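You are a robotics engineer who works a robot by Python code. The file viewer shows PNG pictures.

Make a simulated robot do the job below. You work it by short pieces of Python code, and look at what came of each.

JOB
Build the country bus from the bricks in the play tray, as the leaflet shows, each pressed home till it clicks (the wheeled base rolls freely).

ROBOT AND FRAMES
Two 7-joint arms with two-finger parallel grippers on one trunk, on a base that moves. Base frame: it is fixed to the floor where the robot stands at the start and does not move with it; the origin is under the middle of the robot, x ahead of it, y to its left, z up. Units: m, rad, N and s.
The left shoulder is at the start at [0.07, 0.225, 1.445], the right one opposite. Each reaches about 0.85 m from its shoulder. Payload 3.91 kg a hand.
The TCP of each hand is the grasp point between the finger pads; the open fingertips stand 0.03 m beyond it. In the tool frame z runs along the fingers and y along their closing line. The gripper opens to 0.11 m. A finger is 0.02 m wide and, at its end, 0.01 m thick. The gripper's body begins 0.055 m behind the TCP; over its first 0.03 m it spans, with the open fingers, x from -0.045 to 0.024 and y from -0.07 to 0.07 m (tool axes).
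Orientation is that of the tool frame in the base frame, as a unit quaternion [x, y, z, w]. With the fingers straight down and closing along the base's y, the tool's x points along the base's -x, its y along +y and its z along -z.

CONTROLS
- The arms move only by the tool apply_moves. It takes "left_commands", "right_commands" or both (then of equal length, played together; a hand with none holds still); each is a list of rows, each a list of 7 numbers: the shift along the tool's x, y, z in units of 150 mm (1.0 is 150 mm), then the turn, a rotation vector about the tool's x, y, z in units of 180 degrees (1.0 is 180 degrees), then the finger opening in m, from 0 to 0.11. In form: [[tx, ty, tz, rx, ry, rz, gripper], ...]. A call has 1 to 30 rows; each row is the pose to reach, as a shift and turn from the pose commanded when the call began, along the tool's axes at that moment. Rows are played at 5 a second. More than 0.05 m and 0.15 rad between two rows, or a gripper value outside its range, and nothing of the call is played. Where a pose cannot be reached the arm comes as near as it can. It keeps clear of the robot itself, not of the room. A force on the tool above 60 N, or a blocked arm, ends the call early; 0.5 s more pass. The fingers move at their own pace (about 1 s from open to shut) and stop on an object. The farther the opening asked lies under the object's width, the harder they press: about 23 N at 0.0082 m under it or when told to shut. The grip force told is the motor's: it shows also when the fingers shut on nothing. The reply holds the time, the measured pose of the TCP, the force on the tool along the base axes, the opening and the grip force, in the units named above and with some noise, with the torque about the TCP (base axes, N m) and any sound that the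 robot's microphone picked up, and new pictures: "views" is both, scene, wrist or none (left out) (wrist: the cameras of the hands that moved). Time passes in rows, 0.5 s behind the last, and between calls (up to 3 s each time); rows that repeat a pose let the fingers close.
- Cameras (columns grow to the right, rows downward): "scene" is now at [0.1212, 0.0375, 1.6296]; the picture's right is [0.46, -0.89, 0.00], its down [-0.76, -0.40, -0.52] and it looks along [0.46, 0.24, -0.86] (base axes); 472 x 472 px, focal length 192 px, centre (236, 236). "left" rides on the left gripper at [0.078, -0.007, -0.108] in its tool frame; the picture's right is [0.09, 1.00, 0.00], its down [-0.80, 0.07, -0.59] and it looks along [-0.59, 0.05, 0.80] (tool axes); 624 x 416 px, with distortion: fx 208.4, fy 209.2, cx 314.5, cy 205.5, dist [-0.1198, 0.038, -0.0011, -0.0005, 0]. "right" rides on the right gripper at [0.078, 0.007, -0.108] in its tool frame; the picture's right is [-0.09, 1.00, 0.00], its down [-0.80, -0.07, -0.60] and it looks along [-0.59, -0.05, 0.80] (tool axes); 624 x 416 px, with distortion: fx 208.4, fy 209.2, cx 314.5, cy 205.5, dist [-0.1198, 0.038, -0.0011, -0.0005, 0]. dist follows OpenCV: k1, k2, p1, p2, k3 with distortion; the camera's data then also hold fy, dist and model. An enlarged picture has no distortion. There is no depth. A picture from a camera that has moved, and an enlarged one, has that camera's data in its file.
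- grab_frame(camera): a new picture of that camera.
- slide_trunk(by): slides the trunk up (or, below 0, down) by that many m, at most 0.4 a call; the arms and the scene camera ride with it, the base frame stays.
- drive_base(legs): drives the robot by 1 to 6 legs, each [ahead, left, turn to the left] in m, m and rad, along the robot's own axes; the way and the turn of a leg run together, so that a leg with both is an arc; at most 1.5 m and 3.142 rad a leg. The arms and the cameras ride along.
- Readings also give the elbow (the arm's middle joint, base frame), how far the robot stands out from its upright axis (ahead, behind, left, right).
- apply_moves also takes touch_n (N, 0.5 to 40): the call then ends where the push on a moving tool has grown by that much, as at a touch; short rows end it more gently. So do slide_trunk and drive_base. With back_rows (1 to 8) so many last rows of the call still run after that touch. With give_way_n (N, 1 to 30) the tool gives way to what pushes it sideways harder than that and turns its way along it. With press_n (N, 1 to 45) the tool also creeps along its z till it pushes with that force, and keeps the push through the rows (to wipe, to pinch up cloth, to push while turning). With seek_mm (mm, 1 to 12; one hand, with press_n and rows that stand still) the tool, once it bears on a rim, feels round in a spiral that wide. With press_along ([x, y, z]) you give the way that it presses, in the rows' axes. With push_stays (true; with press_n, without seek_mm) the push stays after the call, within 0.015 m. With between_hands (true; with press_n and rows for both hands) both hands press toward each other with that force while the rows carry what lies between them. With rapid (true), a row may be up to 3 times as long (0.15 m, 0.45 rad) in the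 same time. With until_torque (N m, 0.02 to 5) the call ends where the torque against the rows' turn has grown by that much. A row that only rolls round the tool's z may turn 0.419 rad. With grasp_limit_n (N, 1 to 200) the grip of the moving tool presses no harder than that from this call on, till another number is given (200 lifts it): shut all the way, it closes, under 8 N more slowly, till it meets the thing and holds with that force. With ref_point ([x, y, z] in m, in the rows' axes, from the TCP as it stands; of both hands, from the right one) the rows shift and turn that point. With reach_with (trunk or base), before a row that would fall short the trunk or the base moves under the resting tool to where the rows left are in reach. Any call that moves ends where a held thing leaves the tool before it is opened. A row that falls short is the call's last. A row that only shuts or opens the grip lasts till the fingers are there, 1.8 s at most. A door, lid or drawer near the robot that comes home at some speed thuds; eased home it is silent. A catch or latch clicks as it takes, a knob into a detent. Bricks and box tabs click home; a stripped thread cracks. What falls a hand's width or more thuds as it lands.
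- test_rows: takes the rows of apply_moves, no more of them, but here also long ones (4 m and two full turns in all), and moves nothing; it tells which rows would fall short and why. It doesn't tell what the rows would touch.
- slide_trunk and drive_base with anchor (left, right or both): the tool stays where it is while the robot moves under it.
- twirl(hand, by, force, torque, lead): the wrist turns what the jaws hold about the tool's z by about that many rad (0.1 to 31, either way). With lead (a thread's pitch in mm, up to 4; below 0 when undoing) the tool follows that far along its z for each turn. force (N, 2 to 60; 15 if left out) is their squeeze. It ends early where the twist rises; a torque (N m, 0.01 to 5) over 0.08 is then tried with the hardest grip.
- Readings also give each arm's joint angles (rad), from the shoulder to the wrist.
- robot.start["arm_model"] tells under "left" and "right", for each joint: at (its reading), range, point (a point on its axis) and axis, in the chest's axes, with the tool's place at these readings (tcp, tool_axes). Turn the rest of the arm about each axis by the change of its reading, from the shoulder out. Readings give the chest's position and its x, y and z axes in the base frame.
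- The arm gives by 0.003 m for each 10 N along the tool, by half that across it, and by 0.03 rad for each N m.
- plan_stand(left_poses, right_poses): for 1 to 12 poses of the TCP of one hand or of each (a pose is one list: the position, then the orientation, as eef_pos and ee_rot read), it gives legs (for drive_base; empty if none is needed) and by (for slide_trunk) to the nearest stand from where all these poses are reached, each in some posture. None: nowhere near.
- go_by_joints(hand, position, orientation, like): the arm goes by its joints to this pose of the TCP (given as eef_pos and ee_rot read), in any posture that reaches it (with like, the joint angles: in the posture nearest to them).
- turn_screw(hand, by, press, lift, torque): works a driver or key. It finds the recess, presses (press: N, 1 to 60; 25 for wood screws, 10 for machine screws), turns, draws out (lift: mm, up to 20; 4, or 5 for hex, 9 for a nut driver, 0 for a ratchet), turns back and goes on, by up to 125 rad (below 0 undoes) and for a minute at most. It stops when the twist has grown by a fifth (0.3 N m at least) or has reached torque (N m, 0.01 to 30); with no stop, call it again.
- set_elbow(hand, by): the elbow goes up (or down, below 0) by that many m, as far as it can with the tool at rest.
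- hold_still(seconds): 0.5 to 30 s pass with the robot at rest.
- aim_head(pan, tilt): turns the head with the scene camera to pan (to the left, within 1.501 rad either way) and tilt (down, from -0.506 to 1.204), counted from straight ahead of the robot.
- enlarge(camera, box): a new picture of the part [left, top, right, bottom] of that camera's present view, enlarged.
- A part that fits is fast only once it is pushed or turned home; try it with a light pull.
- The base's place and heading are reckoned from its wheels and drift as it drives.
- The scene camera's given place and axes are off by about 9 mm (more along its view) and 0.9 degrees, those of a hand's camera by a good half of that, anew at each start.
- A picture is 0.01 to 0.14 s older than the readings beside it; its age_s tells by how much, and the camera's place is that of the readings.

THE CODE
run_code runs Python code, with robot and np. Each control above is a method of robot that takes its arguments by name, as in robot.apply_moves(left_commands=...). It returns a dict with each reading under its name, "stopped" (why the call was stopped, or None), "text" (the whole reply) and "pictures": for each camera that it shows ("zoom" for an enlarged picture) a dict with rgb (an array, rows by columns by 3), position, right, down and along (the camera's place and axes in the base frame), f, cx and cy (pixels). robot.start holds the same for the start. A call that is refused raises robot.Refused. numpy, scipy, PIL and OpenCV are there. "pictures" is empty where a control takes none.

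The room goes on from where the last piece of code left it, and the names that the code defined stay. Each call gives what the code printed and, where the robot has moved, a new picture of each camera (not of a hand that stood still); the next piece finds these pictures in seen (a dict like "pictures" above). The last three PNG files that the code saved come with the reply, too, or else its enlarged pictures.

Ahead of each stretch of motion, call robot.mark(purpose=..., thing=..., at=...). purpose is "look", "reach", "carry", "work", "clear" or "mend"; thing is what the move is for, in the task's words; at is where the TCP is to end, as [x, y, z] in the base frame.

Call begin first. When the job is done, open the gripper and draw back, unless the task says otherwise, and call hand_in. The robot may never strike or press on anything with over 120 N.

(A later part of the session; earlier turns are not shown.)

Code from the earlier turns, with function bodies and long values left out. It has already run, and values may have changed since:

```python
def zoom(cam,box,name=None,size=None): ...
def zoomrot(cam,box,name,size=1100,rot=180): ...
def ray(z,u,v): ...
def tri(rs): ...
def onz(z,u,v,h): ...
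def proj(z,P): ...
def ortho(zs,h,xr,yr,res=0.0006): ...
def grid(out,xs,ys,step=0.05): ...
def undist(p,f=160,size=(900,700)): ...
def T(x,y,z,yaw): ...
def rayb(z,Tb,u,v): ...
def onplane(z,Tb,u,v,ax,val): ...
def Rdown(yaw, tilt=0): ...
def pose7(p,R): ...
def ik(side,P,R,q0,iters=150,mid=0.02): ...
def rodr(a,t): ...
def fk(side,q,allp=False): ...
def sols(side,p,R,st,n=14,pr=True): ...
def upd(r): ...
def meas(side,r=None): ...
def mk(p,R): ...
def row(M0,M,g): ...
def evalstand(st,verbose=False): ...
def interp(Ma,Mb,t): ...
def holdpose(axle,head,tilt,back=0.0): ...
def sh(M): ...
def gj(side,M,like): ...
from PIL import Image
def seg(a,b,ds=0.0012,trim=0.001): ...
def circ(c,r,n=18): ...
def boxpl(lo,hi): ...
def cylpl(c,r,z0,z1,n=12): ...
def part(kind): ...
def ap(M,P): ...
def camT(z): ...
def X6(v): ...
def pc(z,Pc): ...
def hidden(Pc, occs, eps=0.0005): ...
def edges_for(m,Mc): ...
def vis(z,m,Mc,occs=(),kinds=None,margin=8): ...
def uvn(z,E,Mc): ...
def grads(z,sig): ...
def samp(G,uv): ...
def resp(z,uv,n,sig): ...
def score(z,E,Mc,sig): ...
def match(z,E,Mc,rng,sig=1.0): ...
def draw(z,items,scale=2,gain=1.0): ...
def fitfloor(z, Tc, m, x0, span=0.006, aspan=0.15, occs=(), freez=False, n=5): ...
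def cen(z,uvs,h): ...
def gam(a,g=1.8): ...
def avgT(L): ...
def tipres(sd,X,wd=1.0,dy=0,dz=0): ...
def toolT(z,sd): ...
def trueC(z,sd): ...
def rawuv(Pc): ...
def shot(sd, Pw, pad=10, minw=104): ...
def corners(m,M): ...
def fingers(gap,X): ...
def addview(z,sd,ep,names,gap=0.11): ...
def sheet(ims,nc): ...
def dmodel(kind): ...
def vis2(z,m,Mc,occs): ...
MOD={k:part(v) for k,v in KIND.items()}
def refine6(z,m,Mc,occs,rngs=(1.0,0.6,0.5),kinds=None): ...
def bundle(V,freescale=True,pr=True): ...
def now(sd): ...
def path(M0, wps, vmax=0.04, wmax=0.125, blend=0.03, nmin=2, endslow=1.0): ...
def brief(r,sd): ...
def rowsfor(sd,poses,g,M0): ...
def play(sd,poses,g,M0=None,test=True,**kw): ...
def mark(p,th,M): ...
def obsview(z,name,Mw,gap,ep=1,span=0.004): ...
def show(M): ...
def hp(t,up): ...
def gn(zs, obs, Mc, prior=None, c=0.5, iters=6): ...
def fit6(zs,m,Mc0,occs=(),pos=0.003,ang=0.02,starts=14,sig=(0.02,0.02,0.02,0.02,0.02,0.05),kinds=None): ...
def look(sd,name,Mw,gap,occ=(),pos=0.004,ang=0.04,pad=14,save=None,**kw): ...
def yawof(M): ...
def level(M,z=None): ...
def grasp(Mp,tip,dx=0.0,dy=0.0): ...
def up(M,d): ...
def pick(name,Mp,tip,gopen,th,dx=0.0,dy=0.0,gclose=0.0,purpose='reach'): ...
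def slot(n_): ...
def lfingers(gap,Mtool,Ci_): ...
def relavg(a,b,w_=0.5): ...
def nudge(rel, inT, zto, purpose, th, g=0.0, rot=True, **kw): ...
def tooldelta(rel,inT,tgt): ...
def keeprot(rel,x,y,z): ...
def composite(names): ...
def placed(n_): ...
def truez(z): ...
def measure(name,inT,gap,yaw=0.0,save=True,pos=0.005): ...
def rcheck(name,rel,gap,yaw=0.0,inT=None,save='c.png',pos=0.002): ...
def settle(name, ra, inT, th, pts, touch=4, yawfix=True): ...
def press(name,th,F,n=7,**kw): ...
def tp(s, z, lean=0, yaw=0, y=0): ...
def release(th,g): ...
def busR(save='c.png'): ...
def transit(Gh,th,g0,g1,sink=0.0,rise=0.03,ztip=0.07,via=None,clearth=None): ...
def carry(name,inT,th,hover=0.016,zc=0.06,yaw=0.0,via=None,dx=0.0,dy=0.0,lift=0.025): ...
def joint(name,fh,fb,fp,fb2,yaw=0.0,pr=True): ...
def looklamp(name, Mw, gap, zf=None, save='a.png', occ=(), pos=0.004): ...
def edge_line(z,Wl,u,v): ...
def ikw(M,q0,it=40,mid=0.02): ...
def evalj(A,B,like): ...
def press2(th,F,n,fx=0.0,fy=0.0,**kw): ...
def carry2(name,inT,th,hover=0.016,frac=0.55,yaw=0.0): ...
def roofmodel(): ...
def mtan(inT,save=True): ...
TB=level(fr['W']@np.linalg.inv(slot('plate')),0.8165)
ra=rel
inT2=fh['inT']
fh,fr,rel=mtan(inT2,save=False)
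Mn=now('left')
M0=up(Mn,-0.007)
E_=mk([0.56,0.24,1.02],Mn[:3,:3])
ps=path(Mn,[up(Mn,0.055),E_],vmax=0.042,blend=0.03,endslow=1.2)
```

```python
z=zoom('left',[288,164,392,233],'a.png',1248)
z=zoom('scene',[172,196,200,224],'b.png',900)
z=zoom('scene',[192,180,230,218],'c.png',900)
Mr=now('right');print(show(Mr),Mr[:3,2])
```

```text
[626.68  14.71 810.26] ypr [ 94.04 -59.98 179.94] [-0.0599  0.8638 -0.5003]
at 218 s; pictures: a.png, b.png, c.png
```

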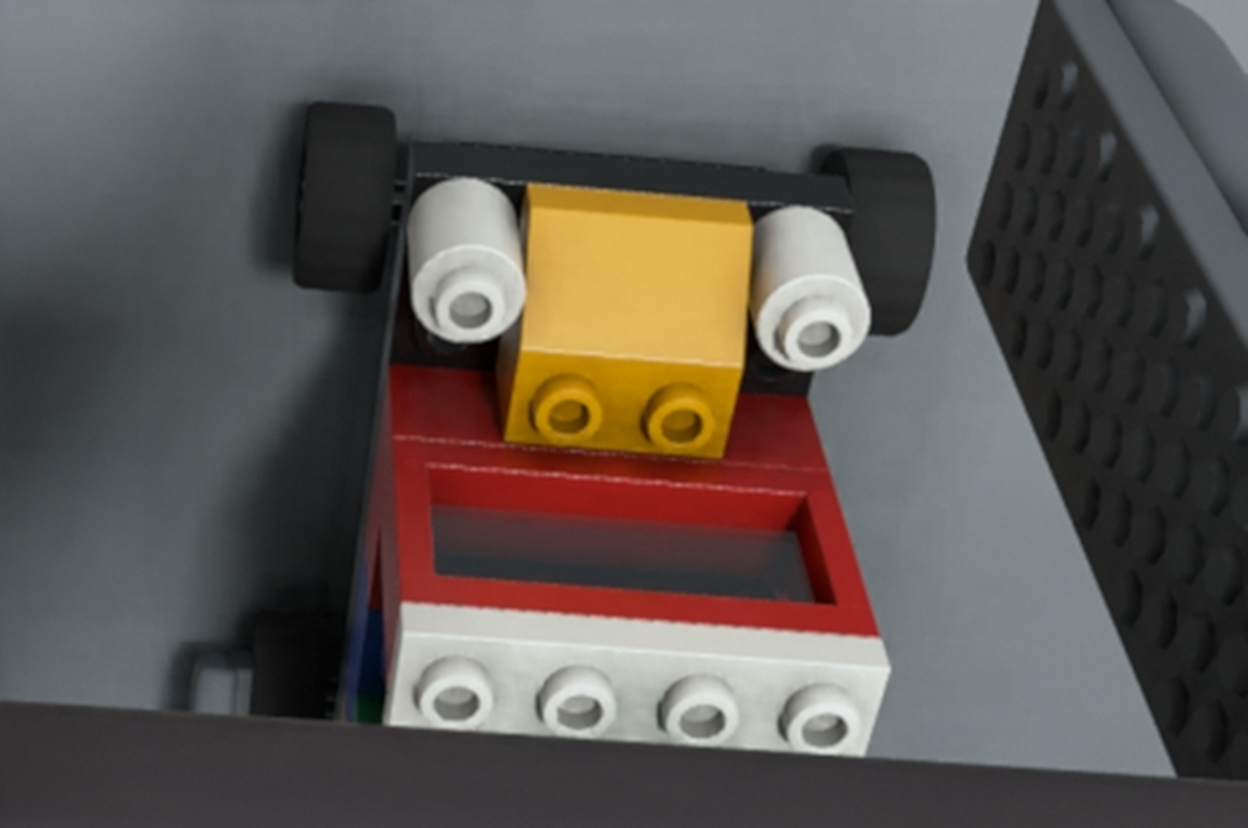

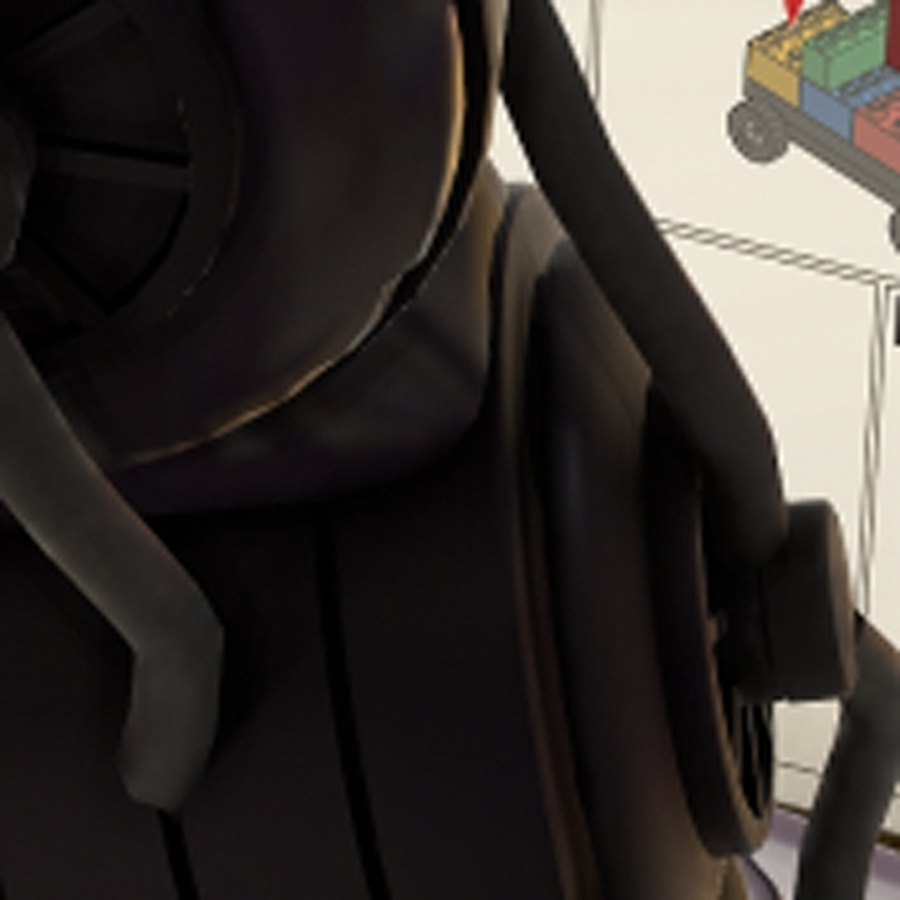

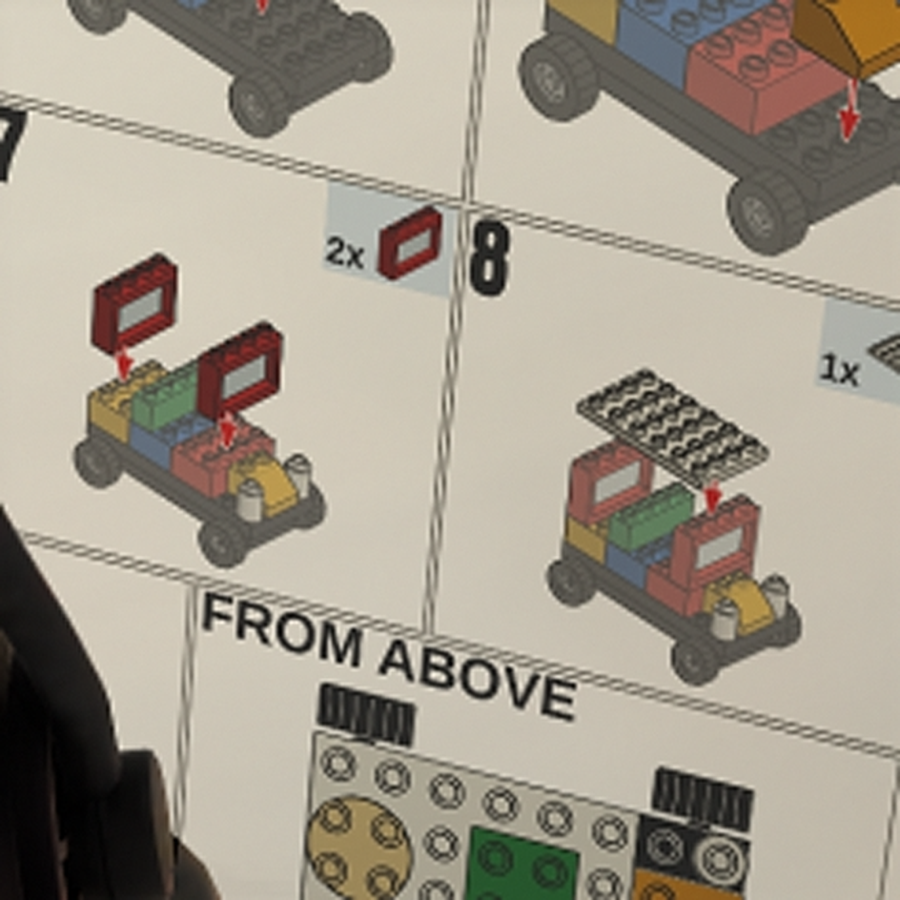

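```python
Mr=now('right');E_=Mr.copy();E_[:3,3]+=[-0.01,-0.11,0.15]
W1=Mr.copy();W1[:3,3]+=[0.002,-0.03,0.035]
ps=path(Mr,[W1,E_],vmax=0.04,blend=0.03)
t=robot.test_rows(right_commands=rowsfor('right',ps,0.11,Mr))['text'];print(t)
if 'short' not in t:
    mark('clear','wheeled base',E_)
    r=upd(robot.apply_moves(right_commands=[[0,0,0,0,0,0,0.11]]));brief(r,'right')
    r=play('right',ps,0.11,Mr)
    z=zoom('scene',[218,250,274,306],'a.png',1000)
    z=shot('right',corners(MOD['base'],TB),12);Image.fromarray(z['rgb']).resize((1248,832),Image.LANCZOS).save('b.png')
```

```text
every row is in reach
time: 219.1 | right joints allow a turn about the tool's z of: [6.283, -1.047] | stopped: None
   left [0.5603, 0.2406, 1.0158] F [-0.3, -1.1, 0.0] T [0.02, -0.03, -0.01] gap 0.0804 grip 0.0 
   right [0.6269, 0.0138, 0.8105] F [-0.1, -0.8, -0.4] T [-0.01, 0.01, 0.02] gap 0.1099 grip 0.1 ('q', [0.731, 0.452, -1.765, 1.216, -0.215, 0.428, -2.597])
time: 221.0 | right joints allow a turn about the tool's z of: [5.76, -0.524] | stopped: None
   left [0.5604, 0.2399, 1.0159] F [-0.6, 0.3, -0.6] T [0.03, 0.0, 0.02] gap 0.0804 grip 0.1 
   right [0.6175, -0.0963, 0.9619] F [-0.9, -0.1, -0.6] T [-0.02, 0.04, 0.02] gap 0.1099 grip 0.1 ('q', [0.941, 1.012, -1.712, 1.848, -0.379, 0.394, -2.524])
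at 221 s; pictures: scene, right, a.png, b.png
```

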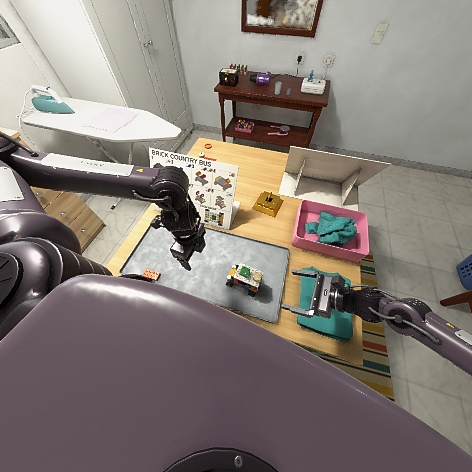

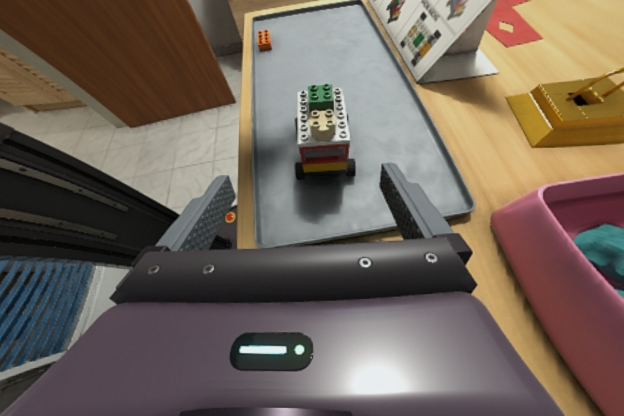

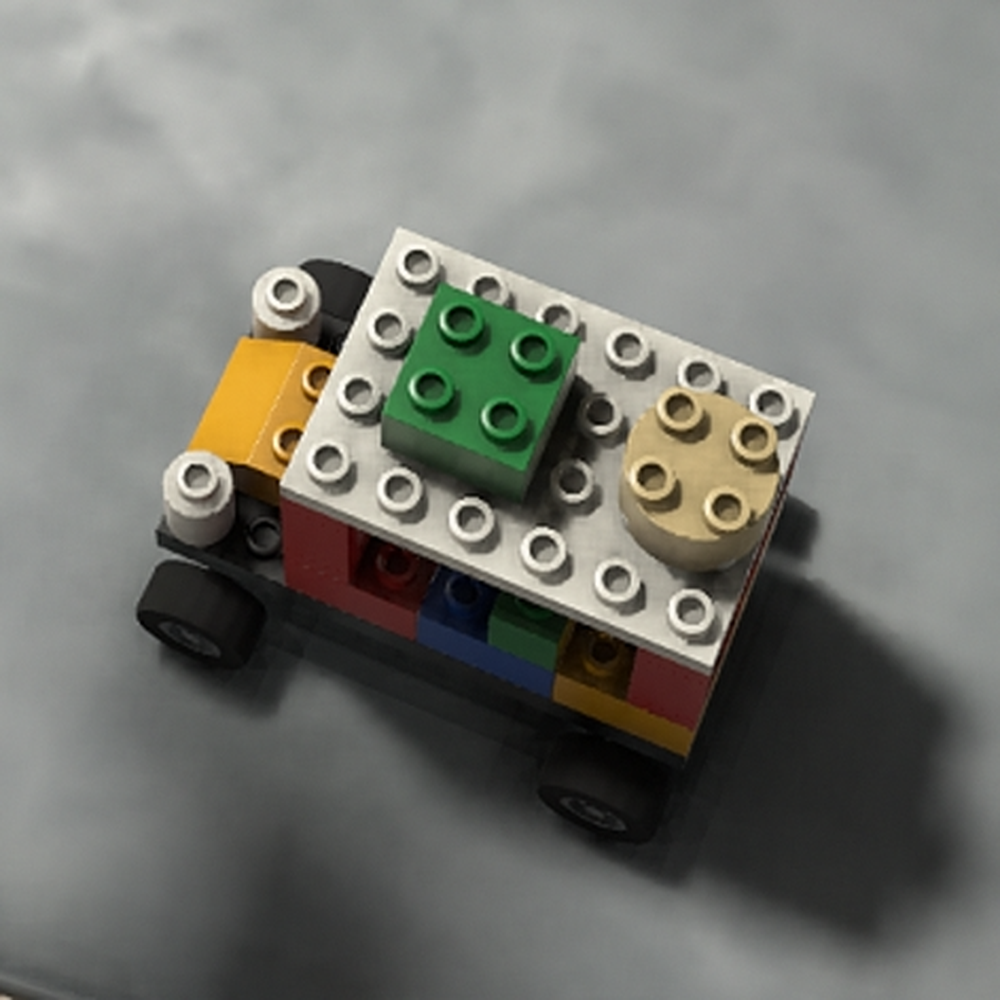

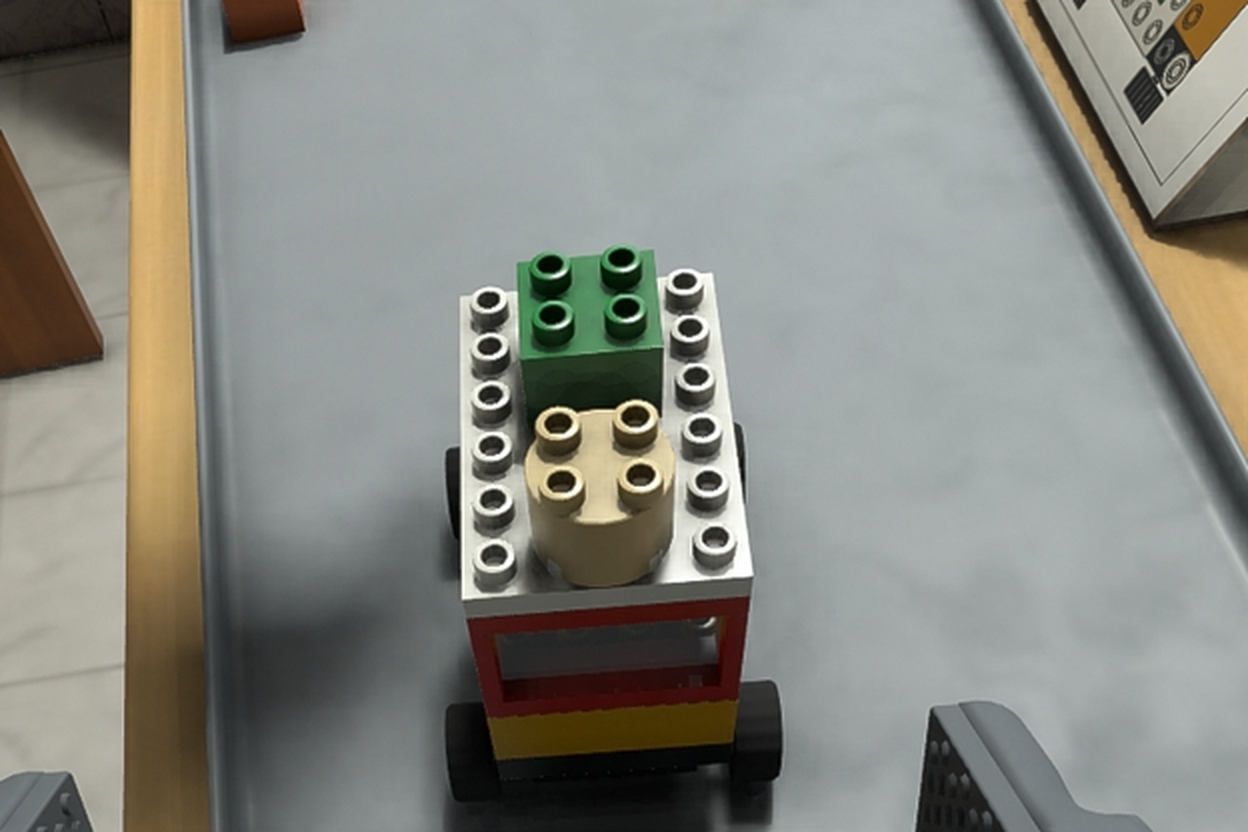

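Request:
hand_in()

```text
Handed in.
```

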